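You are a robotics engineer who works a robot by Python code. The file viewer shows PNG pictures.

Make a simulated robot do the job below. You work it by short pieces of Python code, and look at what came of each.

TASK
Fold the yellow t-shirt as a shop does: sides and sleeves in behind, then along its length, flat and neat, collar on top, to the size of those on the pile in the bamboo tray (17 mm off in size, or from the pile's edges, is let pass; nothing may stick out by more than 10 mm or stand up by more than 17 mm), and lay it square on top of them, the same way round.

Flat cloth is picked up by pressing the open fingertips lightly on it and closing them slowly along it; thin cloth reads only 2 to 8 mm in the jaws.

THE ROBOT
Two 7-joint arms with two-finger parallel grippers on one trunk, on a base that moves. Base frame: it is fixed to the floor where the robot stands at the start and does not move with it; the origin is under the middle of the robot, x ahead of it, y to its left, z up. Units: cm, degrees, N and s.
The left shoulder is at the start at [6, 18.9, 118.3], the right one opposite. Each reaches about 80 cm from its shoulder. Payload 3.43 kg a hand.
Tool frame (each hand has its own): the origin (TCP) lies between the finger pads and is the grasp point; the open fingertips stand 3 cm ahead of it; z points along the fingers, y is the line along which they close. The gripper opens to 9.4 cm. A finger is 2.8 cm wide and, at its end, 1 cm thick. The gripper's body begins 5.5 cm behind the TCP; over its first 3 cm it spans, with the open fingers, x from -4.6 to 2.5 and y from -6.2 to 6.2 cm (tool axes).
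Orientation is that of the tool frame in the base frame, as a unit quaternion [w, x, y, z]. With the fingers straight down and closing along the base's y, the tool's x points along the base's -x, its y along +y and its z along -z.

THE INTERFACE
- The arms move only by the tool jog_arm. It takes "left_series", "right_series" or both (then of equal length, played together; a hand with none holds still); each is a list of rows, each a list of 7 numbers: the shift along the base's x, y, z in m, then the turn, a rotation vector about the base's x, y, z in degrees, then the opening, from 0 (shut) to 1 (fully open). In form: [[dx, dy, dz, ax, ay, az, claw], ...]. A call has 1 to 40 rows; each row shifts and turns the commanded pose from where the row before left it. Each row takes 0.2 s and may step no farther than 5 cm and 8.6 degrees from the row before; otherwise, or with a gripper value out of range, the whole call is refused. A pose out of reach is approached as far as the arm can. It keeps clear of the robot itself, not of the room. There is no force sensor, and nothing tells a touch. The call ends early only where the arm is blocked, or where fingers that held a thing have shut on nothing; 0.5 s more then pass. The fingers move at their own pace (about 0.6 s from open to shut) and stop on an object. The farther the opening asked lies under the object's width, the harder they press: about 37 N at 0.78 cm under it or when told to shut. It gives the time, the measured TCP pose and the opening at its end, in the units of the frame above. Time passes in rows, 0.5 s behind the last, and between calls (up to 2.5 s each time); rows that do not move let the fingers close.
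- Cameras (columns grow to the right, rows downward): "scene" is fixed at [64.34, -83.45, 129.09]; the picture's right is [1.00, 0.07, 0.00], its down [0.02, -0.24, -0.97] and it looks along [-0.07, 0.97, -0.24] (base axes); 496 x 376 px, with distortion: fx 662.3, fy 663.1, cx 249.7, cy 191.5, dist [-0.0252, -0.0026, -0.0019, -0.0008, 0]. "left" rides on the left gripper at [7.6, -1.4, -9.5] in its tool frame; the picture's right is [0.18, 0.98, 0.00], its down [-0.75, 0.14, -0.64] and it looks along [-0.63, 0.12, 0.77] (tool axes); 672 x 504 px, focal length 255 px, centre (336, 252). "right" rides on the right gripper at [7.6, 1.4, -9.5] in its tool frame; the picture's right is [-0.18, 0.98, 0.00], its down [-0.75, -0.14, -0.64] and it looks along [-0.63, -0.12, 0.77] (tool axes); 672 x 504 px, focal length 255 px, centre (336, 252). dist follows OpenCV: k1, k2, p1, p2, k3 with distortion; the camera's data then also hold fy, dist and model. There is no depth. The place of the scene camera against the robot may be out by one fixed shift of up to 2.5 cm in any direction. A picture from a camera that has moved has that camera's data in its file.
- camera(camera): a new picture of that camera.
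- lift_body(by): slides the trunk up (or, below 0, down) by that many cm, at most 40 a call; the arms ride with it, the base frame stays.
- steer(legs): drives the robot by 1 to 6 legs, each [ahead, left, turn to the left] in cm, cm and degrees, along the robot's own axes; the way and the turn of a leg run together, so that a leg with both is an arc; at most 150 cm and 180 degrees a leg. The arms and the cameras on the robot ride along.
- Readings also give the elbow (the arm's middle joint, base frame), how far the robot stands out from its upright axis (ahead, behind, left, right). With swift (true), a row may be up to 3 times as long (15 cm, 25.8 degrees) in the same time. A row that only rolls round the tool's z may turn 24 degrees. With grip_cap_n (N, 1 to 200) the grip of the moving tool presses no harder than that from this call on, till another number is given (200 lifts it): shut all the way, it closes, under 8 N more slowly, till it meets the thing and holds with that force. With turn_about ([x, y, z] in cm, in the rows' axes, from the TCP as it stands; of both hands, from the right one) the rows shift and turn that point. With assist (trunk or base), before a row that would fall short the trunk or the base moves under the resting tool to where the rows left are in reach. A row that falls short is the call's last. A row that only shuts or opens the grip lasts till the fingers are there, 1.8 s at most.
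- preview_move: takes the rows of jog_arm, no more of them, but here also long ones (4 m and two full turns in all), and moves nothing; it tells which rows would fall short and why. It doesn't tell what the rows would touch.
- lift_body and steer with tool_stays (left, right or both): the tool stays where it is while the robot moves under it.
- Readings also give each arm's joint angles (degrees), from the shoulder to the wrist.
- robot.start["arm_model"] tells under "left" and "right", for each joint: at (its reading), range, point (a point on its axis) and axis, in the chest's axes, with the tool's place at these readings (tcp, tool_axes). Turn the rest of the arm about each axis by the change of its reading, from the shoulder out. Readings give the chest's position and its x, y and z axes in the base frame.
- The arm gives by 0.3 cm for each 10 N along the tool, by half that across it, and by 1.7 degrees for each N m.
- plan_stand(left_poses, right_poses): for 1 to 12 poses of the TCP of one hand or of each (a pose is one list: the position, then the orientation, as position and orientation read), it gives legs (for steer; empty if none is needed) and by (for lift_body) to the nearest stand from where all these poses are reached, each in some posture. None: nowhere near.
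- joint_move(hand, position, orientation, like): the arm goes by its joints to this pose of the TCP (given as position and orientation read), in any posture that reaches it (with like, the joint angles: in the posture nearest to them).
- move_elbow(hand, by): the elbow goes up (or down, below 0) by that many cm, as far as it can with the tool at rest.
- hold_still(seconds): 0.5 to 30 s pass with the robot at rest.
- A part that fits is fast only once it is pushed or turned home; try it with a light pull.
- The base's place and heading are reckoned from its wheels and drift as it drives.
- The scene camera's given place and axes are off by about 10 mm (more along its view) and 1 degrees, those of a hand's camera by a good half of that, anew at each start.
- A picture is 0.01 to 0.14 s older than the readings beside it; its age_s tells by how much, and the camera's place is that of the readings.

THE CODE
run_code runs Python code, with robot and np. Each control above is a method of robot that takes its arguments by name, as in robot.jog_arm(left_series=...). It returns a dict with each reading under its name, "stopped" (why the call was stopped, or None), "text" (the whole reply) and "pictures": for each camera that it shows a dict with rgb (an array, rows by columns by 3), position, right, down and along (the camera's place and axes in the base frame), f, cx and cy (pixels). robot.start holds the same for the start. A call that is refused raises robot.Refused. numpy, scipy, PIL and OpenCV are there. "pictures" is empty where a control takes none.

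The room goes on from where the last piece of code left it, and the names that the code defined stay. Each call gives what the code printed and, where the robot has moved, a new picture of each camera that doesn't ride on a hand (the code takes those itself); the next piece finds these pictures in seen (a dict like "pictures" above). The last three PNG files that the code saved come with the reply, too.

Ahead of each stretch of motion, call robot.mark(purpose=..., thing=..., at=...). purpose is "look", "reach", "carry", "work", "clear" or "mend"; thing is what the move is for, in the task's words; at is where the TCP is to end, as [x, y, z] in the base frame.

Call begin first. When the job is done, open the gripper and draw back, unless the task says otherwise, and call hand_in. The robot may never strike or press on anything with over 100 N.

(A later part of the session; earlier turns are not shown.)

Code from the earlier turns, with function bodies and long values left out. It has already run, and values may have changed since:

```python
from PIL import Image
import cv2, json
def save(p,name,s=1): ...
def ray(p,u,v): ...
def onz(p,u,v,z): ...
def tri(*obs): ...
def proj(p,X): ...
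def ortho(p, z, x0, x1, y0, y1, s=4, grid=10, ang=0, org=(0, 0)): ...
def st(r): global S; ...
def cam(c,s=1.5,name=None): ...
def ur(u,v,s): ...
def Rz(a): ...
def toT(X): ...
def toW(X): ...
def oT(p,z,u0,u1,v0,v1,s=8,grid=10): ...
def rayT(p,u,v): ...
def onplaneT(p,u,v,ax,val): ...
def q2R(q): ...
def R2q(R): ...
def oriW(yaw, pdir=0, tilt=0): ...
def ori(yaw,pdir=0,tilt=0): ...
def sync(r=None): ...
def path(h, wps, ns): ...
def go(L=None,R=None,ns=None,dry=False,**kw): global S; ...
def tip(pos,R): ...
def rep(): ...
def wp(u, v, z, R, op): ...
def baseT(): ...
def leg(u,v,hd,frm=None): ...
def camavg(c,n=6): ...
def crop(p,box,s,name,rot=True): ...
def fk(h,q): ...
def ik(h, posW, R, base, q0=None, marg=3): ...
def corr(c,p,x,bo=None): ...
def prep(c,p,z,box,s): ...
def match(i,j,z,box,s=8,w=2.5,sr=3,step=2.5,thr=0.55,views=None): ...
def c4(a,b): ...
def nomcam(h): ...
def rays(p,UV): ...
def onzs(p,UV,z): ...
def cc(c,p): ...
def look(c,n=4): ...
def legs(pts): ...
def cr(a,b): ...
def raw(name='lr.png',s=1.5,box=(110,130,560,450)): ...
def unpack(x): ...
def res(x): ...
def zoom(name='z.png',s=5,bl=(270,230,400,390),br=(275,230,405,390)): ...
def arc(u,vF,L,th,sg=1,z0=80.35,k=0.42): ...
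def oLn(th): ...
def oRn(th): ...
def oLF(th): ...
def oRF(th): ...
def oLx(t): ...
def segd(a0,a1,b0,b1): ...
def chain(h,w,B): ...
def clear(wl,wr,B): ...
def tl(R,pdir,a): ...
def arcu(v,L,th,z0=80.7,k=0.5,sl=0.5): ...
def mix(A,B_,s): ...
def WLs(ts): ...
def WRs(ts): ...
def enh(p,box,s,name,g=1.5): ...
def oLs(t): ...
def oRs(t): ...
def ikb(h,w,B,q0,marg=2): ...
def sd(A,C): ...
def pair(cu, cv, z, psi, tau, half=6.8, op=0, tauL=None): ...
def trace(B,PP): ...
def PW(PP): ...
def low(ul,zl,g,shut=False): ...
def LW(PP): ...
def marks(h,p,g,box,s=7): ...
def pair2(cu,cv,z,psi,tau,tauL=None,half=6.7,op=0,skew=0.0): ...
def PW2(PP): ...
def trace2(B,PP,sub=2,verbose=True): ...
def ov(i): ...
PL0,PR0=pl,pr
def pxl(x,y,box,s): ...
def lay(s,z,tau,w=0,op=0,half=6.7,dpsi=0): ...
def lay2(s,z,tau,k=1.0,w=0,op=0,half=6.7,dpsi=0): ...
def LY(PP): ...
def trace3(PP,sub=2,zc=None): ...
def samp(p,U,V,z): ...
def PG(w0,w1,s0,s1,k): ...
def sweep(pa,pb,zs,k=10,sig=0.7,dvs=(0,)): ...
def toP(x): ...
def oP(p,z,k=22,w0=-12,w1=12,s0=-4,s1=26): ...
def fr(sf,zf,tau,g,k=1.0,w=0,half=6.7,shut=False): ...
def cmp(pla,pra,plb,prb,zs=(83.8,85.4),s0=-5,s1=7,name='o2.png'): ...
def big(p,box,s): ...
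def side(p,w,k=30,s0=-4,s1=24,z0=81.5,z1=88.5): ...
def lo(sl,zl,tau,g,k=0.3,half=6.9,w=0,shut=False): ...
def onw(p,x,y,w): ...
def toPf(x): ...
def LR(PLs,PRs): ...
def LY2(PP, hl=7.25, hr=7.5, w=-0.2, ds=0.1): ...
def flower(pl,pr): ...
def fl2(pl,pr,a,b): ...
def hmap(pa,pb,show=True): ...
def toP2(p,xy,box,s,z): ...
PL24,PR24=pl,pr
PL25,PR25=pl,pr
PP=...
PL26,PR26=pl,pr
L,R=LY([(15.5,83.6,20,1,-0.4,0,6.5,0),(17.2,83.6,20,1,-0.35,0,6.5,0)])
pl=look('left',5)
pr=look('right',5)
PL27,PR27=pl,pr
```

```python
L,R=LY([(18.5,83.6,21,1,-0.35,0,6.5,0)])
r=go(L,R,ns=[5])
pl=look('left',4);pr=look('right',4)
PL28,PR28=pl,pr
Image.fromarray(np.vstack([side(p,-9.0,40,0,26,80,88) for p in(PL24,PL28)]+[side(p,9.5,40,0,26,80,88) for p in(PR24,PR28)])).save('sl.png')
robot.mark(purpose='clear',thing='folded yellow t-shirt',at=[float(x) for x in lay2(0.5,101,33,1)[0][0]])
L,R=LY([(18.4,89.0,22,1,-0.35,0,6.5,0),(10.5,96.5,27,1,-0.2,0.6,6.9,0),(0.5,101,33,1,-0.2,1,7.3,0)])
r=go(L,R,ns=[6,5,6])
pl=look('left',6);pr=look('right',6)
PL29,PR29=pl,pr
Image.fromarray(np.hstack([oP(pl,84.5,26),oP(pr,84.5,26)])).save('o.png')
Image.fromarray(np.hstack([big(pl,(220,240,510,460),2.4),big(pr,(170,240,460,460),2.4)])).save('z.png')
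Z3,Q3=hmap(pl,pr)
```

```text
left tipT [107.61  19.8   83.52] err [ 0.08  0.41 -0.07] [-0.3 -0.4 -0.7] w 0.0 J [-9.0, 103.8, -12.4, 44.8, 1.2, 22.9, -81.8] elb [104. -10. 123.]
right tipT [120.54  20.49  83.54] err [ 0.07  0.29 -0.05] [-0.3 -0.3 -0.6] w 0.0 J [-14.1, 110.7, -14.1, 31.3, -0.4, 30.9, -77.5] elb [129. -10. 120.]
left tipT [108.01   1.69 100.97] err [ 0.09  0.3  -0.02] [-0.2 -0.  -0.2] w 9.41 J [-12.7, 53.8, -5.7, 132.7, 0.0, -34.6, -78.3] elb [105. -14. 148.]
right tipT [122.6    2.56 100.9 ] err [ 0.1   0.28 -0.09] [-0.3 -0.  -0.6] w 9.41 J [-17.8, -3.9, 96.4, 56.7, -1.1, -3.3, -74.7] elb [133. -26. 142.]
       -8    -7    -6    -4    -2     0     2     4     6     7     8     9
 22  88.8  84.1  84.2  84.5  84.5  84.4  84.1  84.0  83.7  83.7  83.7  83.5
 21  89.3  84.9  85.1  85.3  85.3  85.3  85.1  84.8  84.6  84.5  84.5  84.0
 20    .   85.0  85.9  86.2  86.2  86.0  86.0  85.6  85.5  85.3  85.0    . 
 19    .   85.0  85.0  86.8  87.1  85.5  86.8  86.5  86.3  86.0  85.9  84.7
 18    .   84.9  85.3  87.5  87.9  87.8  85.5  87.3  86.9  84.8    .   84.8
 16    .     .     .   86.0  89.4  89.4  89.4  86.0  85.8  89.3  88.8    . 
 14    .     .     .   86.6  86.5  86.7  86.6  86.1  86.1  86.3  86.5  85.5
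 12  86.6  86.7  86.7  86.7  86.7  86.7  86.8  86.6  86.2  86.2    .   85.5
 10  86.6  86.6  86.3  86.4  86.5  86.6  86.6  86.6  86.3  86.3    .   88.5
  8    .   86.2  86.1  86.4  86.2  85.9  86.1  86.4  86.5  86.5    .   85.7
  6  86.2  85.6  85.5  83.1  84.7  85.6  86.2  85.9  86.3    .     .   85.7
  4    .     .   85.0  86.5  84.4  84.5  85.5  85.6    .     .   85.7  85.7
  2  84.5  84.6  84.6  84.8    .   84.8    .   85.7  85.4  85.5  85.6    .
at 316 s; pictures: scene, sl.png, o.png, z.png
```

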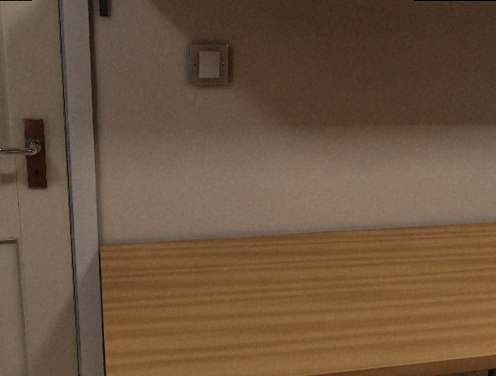

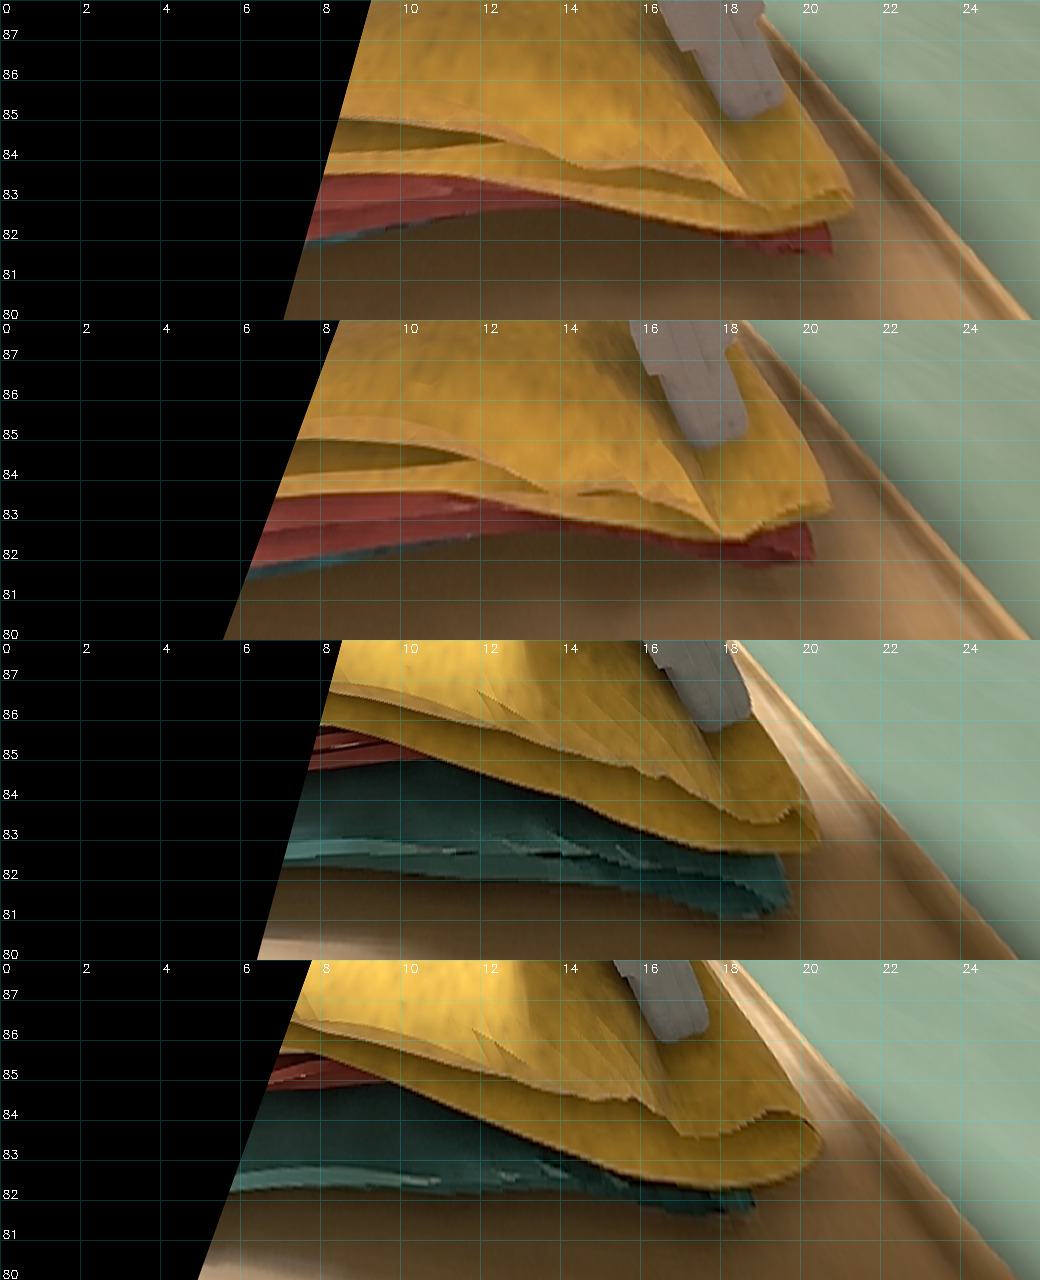

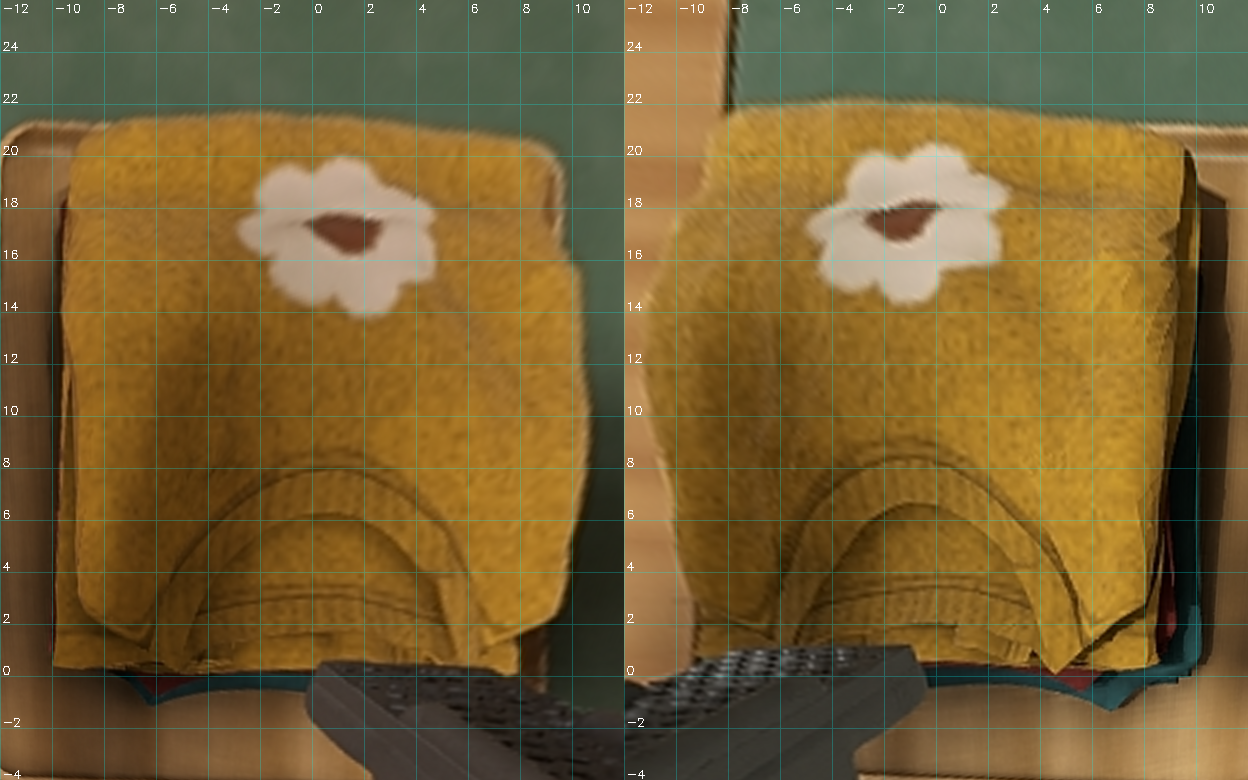

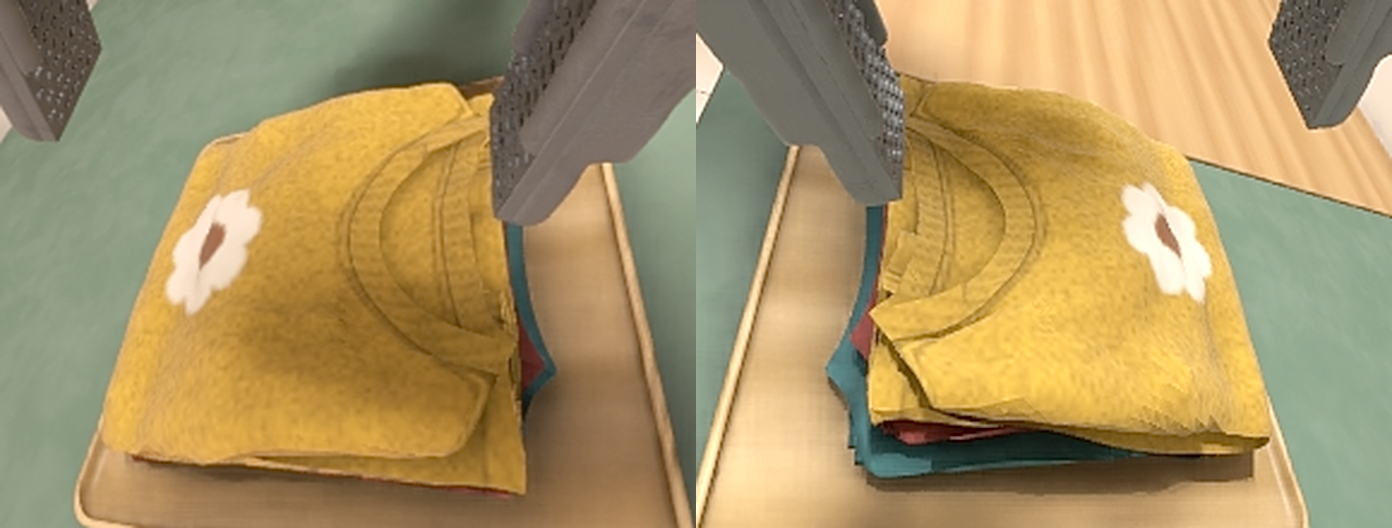

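```python
H=6.1
PP=[(8.5,95,22,1,-0.2,0.4,6.7,0),(14.6,88.0,12,1,-0.1,0,H,0),(14.1,84.0,12,1,-0.1,0,H,0),(13.9,87.4,11,1,-0.1,0,H,0),(11.4,87.6,9,1,-0.1,0,H,0),(10.9,84.0,9,1,-0.1,0,H,0),(10.7,87.2,8,1,-0.2,0,H,0)]
trace3([(0.5,101,33,1,-0.2,1,7.3,0)]+PP,1)
robot.mark(purpose='work',thing='top of the yellow t-shirt, to pat it flat',at=[float(x) for x in lay2(7.5,84.1,6,1)[0][0]])
L,R=LY(PP)
r=go(L,R,ns=[6,5,5,4,2,4,4])
pl=look('left',5);pr=look('right',5)
PL30,PR30=pl,pr
raw('lr.png',1.05,(0,130,672,480))
Image.fromarray(np.hstack([oP(pl,84.5,26,-13,11,-4,24),oP(pr,84.5,26,-11,13,-4,24)])).save('o.png')
Image.fromarray(np.vstack([side(pl,-9.2,42,-2,24,80,88),side(pr,9.2,42,-2,24,80,88)])).save('sl.png')
print(toP(pl['position']),toP(pr['position']))
```

```text
[0.5, 101.0, 33.0, 1.0, -0.2, 1.0, 7.3, 0.0] 0.0 0.0 [-13, 54, -5, 133, 0, -35, -78] [-18, -2, 93, 61, 1, -5, -77] [8.0, 9.0]
[8.5, 95.0, 22.0, 1.0, -0.2, 0.4, 6.7, 0.0] 0.0 0.0 [-11, 70, -12, 104, -1, -4, -77] [-16, 36, 68, 39, 0, 15, -76] [5.0, 6.0]
[14.6, 88.0, 12.0, 1.0, -0.1, 0.0, 6.1, 0.0] 0.0 0.0 [-11, 93, -16, 63, 0, 27, -79] [-15, 81, 27, 21, 0, 40, -76] [3.0, 3.0]
[14.1, 84.0, 12.0, 1.0, -0.1, 0.0, 6.1, 0.0] 0.0 0.0 [-11, 100, -16, 57, 0, 27, -78] [-15, 91, 20, 17, 0, 39, -76] [3.0, 3.0]
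[13.9, 87.4, 11.0, 1.0, -0.1, 0.0, 6.1, 0.0] 0.0 0.0 [-11, 94, -16, 64, 0, 27, -78] [-15, 81, 26, 22, 0, 40, -76] [2.0, 3.0]
[11.4, 87.6, 9.0, 1.0, -0.1, 0.0, 6.1, 0.0] 0.0 0.0 [-11, 90, -15, 71, 0, 25, -78] [-16, 74, 33, 27, 0, 37, -76] [2.0, 2.0]
[10.9, 84.0, 9.0, 1.0, -0.1, 0.0, 6.1, 0.0] 0.0 0.0 [-11, 95, -14, 66, 0, 24, -78] [-16, 81, 30, 24, 0, 36, -75] [2.0, 2.0]
[10.7, 87.2, 8.0, 1.0, -0.2, 0.0, 6.1, 0.0] 0.0 0.0 [-11, 90, -14, 72, 0, 25, -78] [-16, 74, 33, 28, 0, 37, -75] [2.0, 2.0]
left tipT [108.59  12.03  87.12] err [ 0.06  0.38 -0.08] [-0.1 -0.3 -0.4] w 0.0 J [-11.2, 87.6, -11.5, 70.4, 0.7, 25.3, -78.3] elb [105.  -9. 131.]
right tipT [120.78  12.64  87.12] err [ 0.12  0.24 -0.08] [ 0.2  0.1 -0.4] w 0.0 J [-16.1, 87.8, -8.2, 63.6, -0.3, 28.2, -74.9] elb [128.  -9. 130.]
[-13.68   8.19  98.67] [14.11  7.29 99.29]
at 322 s; pictures: scene, lr.png, o.png, sl.png
```

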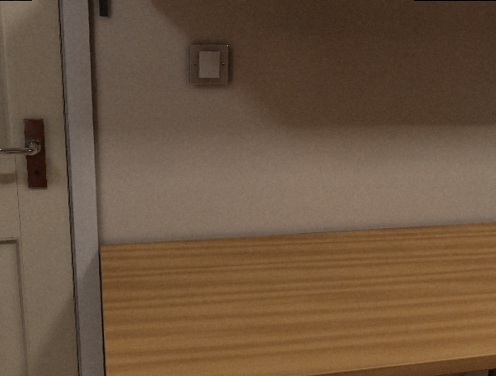

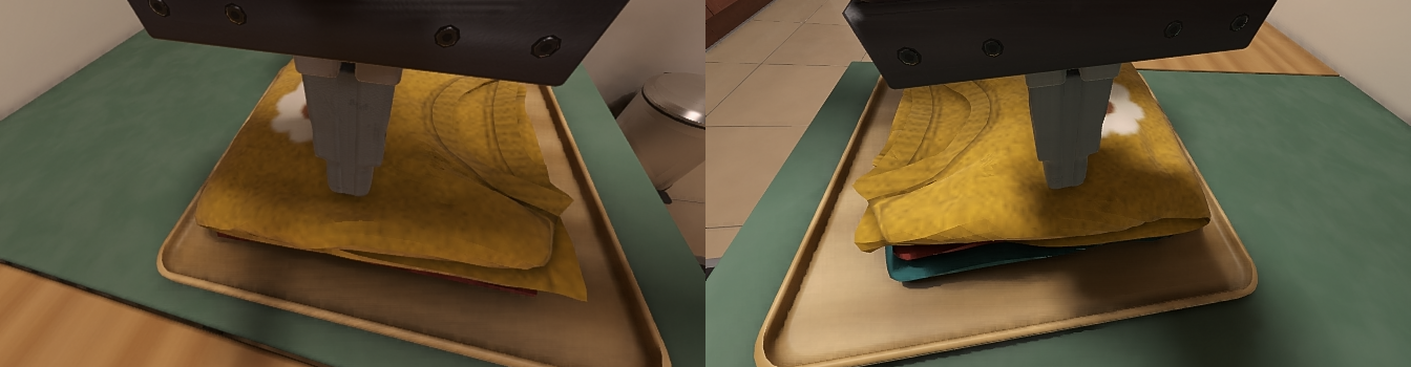

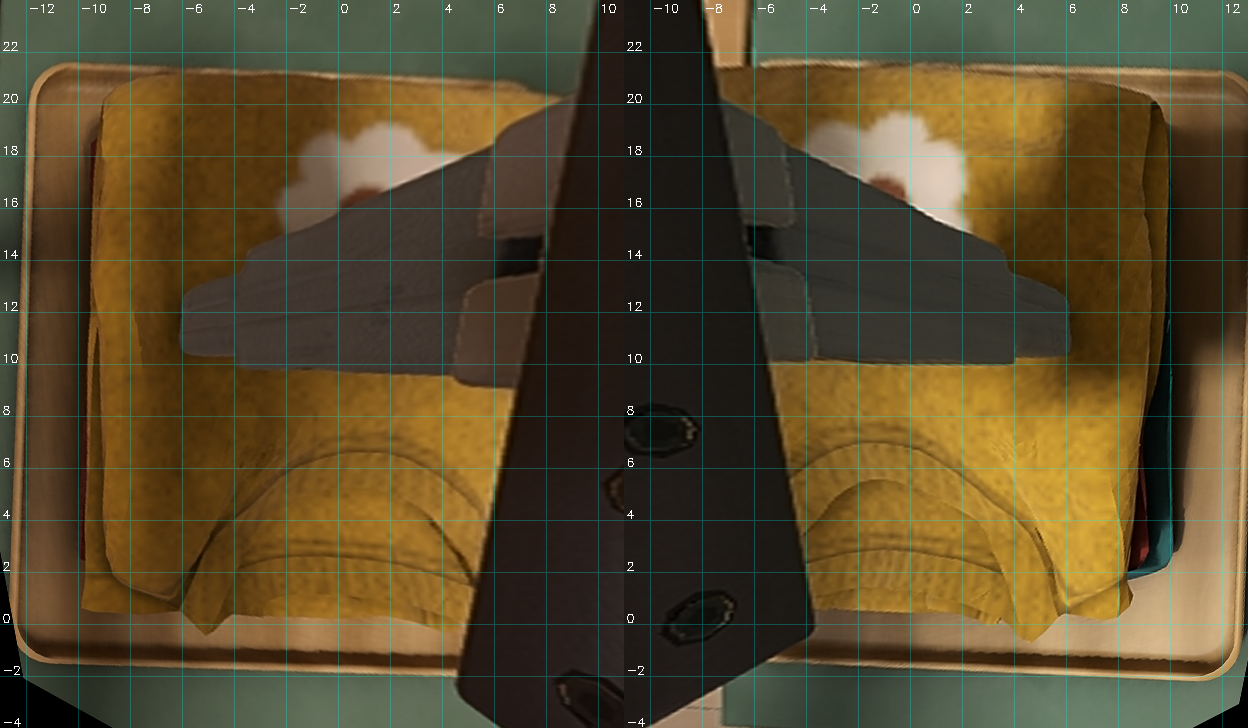

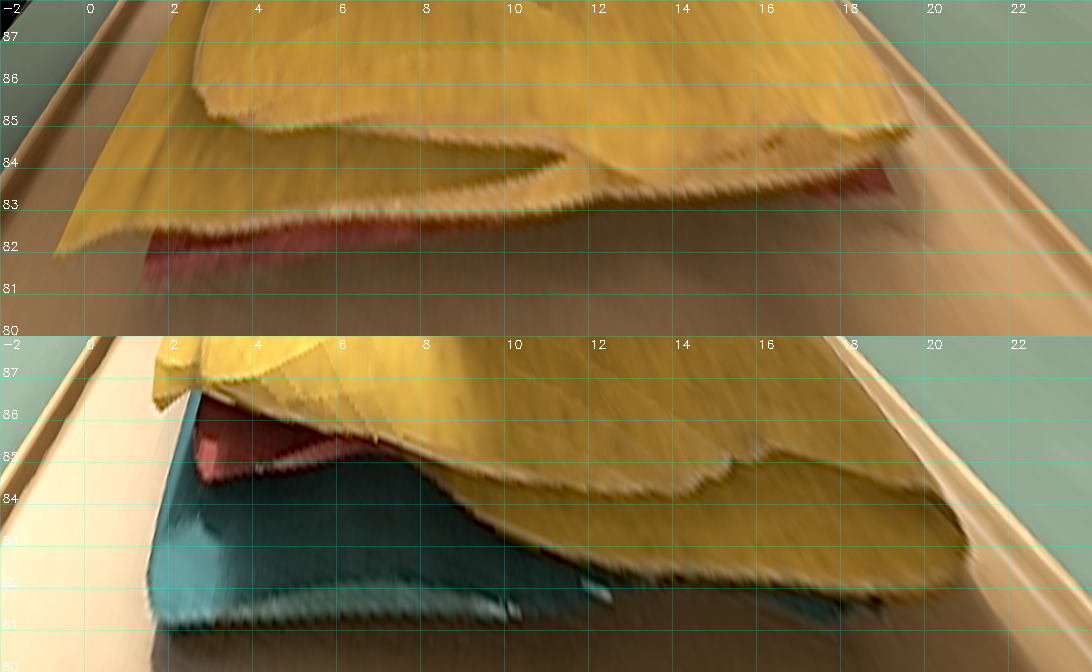

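```python
PP=[(7.9,87.5,7,1,-0.2,0,6.3,0),(7.3,84.1,7,1,-0.2,0,6.3,0),(7.1,88.0,8,1,-0.2,0,6.3,0)]
L,R=LY(PP)
r=go(L,R,ns=[3,4,4])
robot.mark(purpose='clear',thing='folded yellow t-shirt',at=[float(x) for x in lay2(-1,101,30,1)[0][0]])
L,R=LY([(4,95,18,1,-0.2,0.6,6.8,0),(-1,101,30,1,-0.2,1,7.3,0)])
r=go(L,R,ns=[4,5])
pl=look('left',6);pr=look('right',6)
PL31,PR31=pl,pr
Image.fromarray(np.hstack([oP(pl,84.5,26),oP(pr,84.5,26)])).save('o.png')
crop(pl,(200,230,510,460),4.2,'l.png');crop(pr,(170,230,480,460),4.2,'r.png')
Z4,Q4=hmap(pl,pr)
print(toP(pl['position']),toP(pr['position']))
```

```text
left tipT [108.55   8.45  87.9 ] err [-0.01  0.39 -0.1 ] [-0.2 -0.3 -0.4] w 0.0 J [-11.8, 79.7, -7.2, 82.4, 1.0, 17.0, -78.1] elb [105.  -9. 134.]
right tipT [121.18   9.08  87.86] err [ 0.09  0.27 -0.14] [ 0.  -0.1 -0.5] w 0.0 J [-16.9, 79.2, -3.4, 76.1, -0.5, 19.6, -73.7] elb [127.  -9. 134.]
left tipT [108.08   0.3  100.89] err [ 0.04  0.41 -0.1 ] [-0.4  0.2 -0.2] w 9.38 J [-13.3, 45.8, 5.7, 127.9, 0.3, -30.0, -77.7] elb [105. -15. 148.]
right tipT [122.66   1.09 100.83] err [ 0.07  0.3  -0.17] [-0.4  0.1 -0.5] w 9.41 J [-18.3, 43.5, 11.3, 121.8, -0.5, -27.7, -74.6] elb [129. -15. 148.]
       -8    -7    -6    -4    -2     0     2     4     6     7     8     9
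 22  88.6  84.2  84.3  84.4  84.4  84.2  84.1  83.9  83.7  83.8  83.7  86.2
 21  89.3  84.9  85.1  85.2  85.3  85.1  85.0  84.8  84.7  84.6  84.5  88.3
 20  89.4  85.3  85.6  86.0  86.0  85.9  85.8  85.6  85.4  85.3  85.2    . 
 19    .   85.3  85.4  86.8  86.9  85.4  86.7  86.5  86.3  85.8    .   84.7
 18    .   85.3  85.4  87.6  85.6  87.7  87.5  87.4  86.8    .     .   84.8
 16  85.7  85.6  85.5  85.7  89.3  85.5  89.3  85.8  85.6  89.4  88.9  84.9
 14  85.7  85.7  85.8  85.9  85.7  85.5  85.6  85.6  85.6  85.7    .   85.0
 12  85.8  85.7  85.7  85.9  85.8  85.7  85.9  85.7  85.3  85.5    .   84.7
 10  85.6  85.4  85.2  85.5  85.7  85.8  85.8  85.7  85.3  85.3    .   84.6
  8    .     .   85.0  85.6  85.6  85.6  85.5  85.6  85.5  85.5    .   84.7
  6    .   85.0  85.0  85.2  85.0  85.2  85.3  85.3  85.4  85.3    .   84.9
  4    .     .   85.2    .   84.3  83.1  85.0  85.1  85.1    .     .   85.0
  2    .     .   84.9  84.9  84.4  85.5  85.4  85.4  85.1  85.1  85.0  85.0
[-16.    -7.23 109.9 ] [ 16.74  -8.1  109.92]
at 328 s; pictures: scene, o.png, l.png, r.png
```

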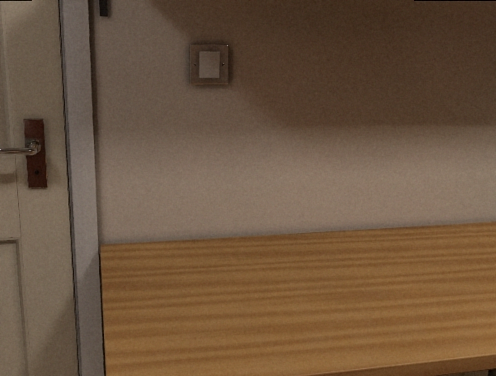

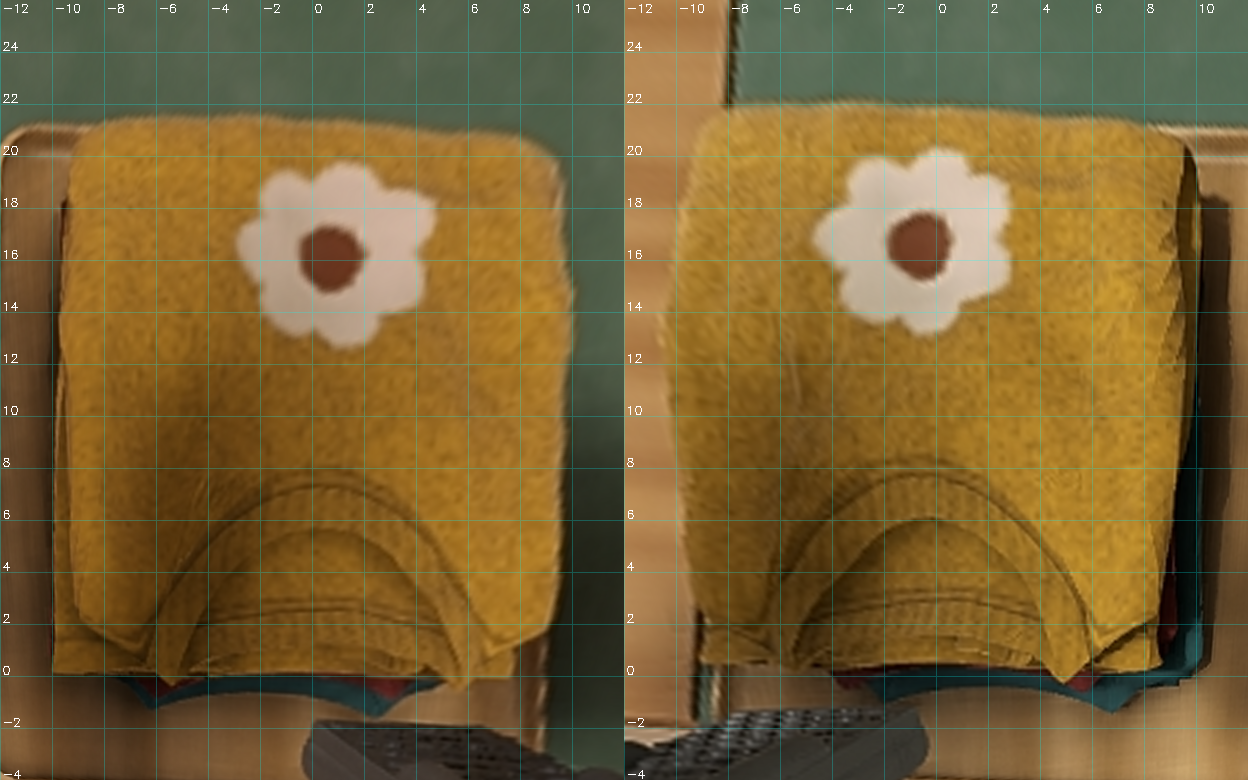

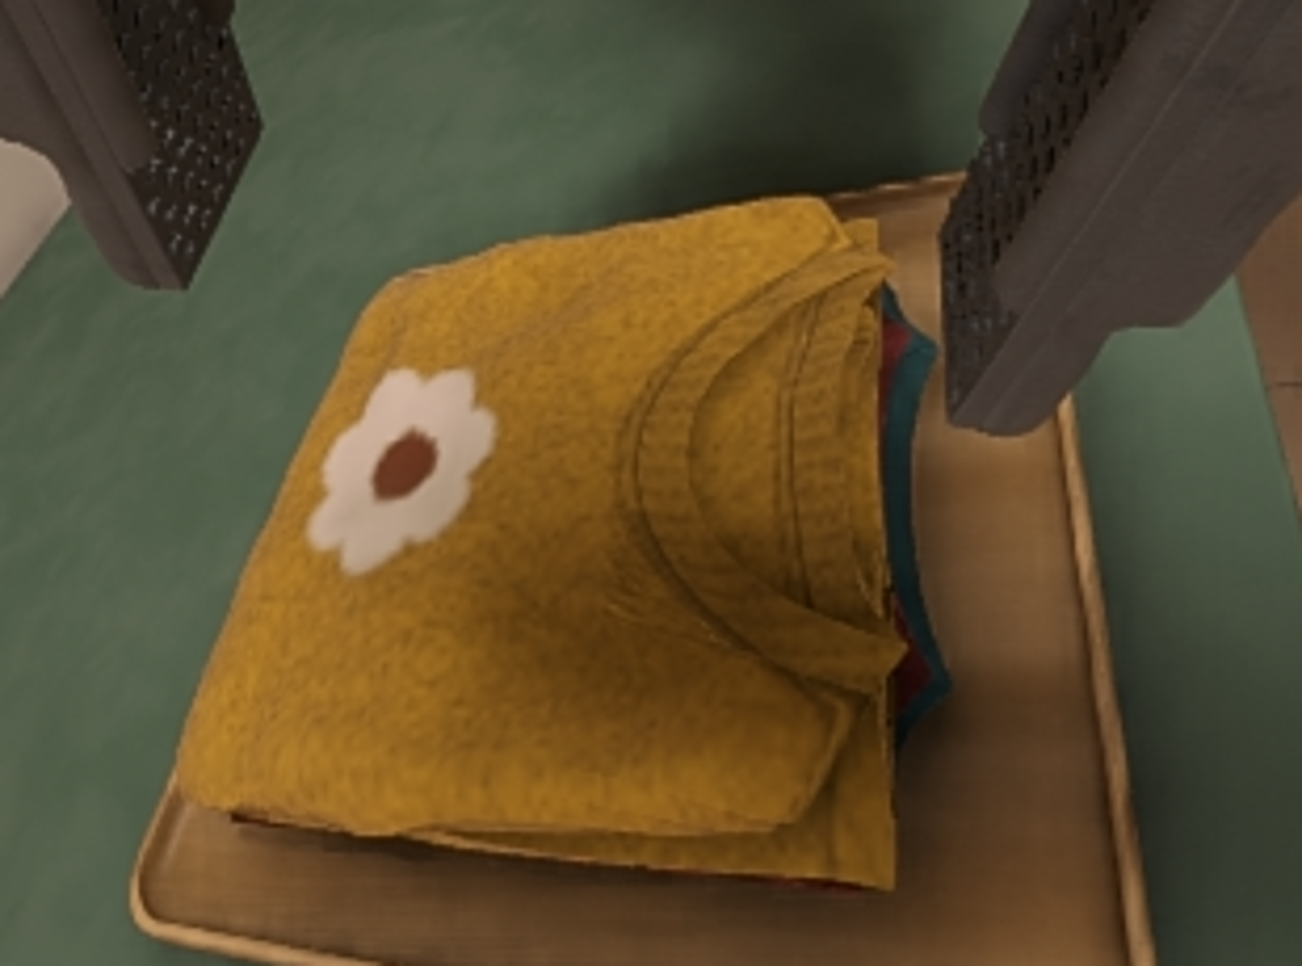

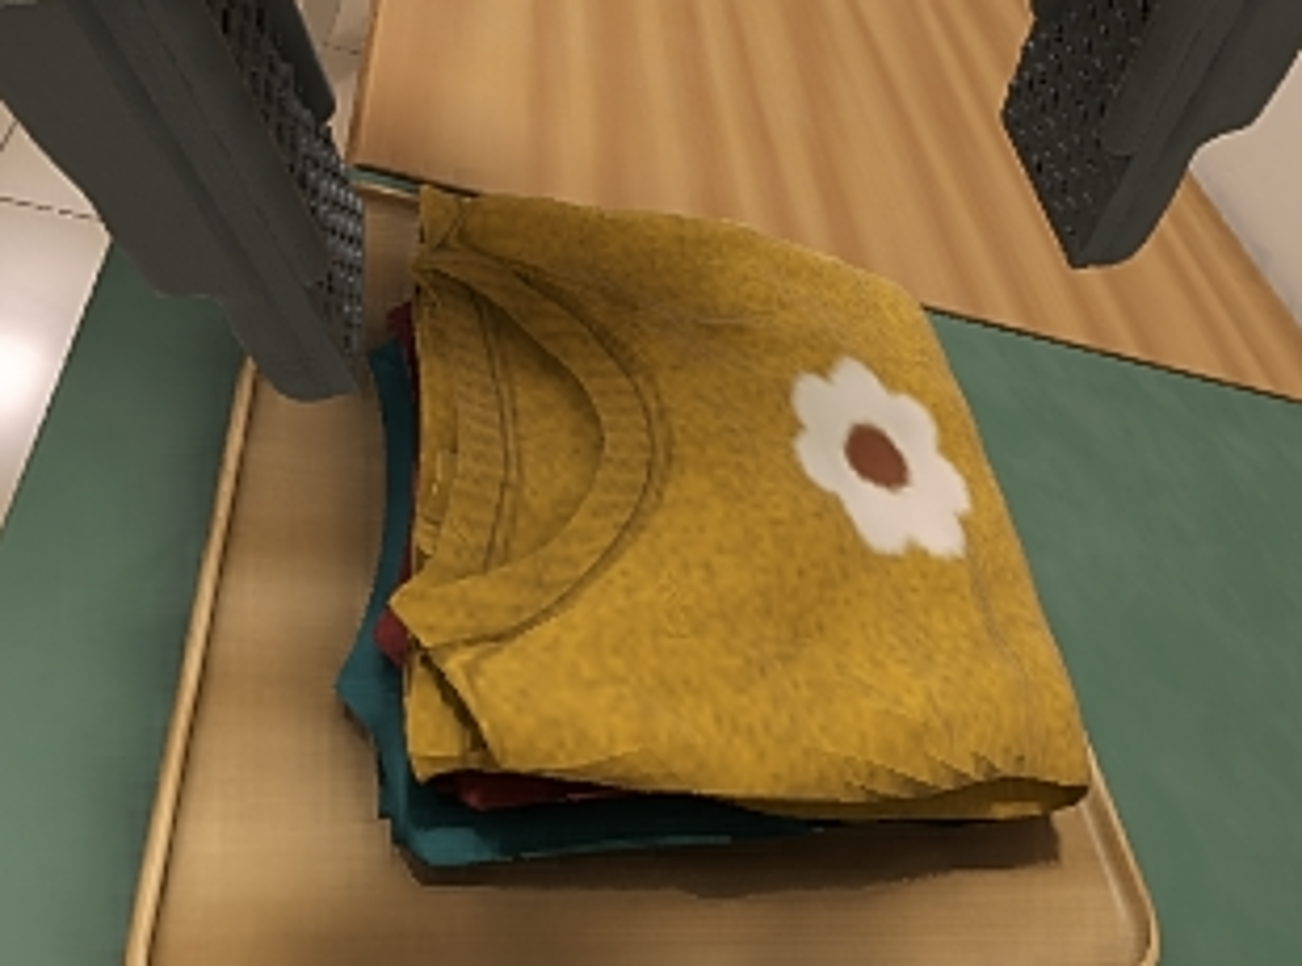

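```python
bl=(200,230);br=(170,230)
res={}
for k,a,b in(('L neck tip',(908,648),(412,267)),('R neck tip',(893,267),(389,600)),('L hem corner',(893,888),(420,185)),('R hem corner',(877,220),(420,780)),
             ('L shoulder',(805,815),(465,203)),('R shoulder',(822,199),(497,762)),('far left',(180,790),(905,287)),('far right',(388,280),(1087,790)),
             ('teal L tip',(950,688),(368,355)),('teal R tip',(936,348),(335,688)),('red L tip',(925,668),(387,315)),('red R tip',(913,330),(374,638))):
    x,e=tri((PL31,*pxl(*a,bl,4.2)),(PR31,*pxl(*b,br,4.2)));res[k]=toP(x);print(k,toP(x),e)
print('flower',fl2(PL31,PR31,pxl(405,465,bl,4.2),pxl(876,457,br,4.2)))
# outline of the pile before (red lines) over the final pictures
def outline(p,z):
    a=np.clip(samp(p,*PG(-12,12,-4,26,26)[:2],z),0,255)
    m=((a[...,0]>1.9*a[...,1])&(a[...,0]>50)).astype(np.uint8);m=cv2.morphologyEx(m,cv2.MORPH_CLOSE,np.ones((9,9)))
    c=max(cv2.findContours(m,cv2.RETR_EXTERNAL,cv2.CHAIN_APPROX_NONE)[0],key=cv2.contourArea);return c
A=oP(PL31,84.0,26).copy();Bq=oP(PR31,84.0,26).copy()
cv2.drawContours(A,[outline(PL0,83.3)],-1,(255,0,0),1);cv2.drawContours(Bq,[outline(PR0,83.3)],-1,(255,0,0),1)
Image.fromarray(np.hstack([A,Bq])).save('o.png')
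```

```text
L neck tip [-5.38 -0.07 84.52] [0.28, 0.28]
R neck tip [ 5.11 -0.54 85.08] [0.1, 0.1]
L hem corner [-9.77  0.57 83.74] [0.16, 0.16]
R hem corner [ 8.42  0.47 83.69] [0.3, 0.3]
L shoulder [-8.76  2.08 84.37] [0.02, 0.02]
R shoulder [ 8.55  1.81 85.  ] [0.24, 0.24]
far left [-8.89 21.09 84.41] [0.25, 0.25]
far right [ 9.62 20.35 84.33] [0.09, 0.09]
teal L tip [-4.78 -0.13 80.7 ] [0.18, 0.18]
teal R tip [ 5.3  -0.55 80.68] [0.14, 0.14]
red L tip [-5.04 -0.05 82.52] [0.14, 0.14]
red R tip [ 4.82 -0.2  82.42] [0.23, 0.23]
flower (array([ 0.13, 15.37, 85.48]), [0.15, 0.15])
at 328 s; pictures: o.png
```

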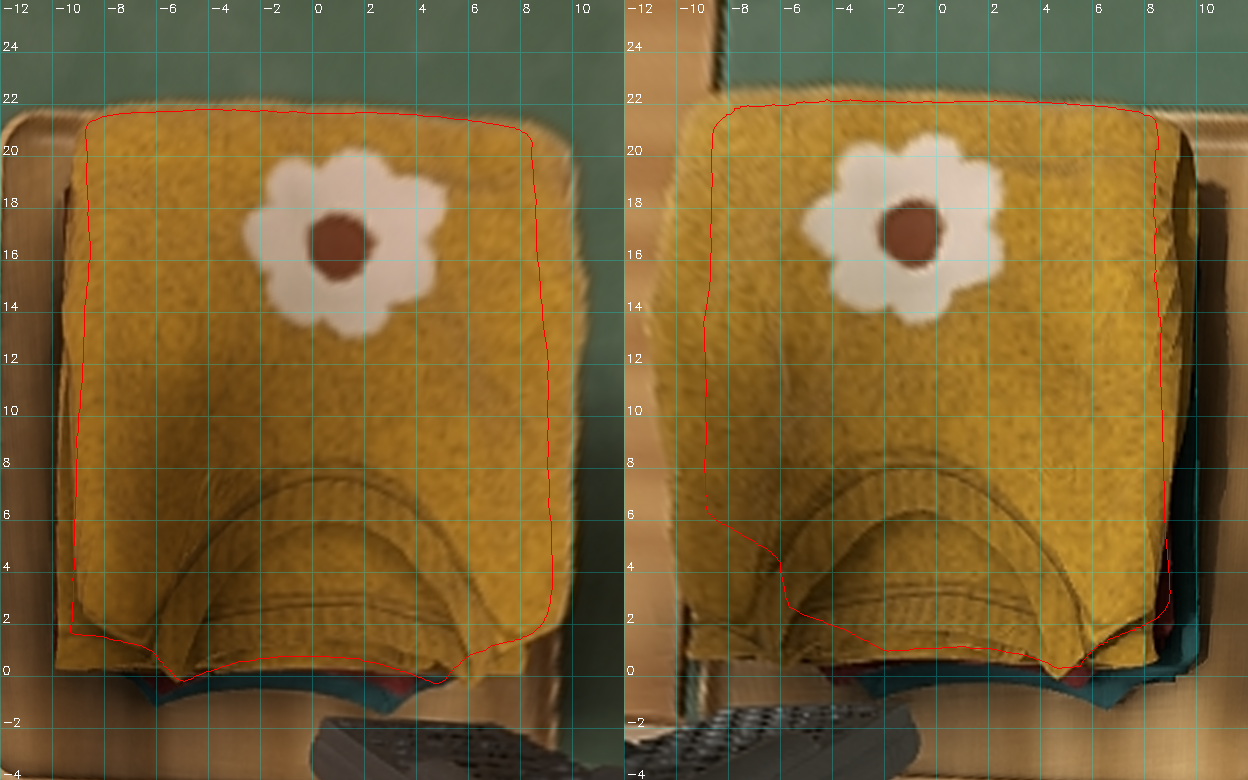

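Request:
hand_in()

```text
Handed in.
```

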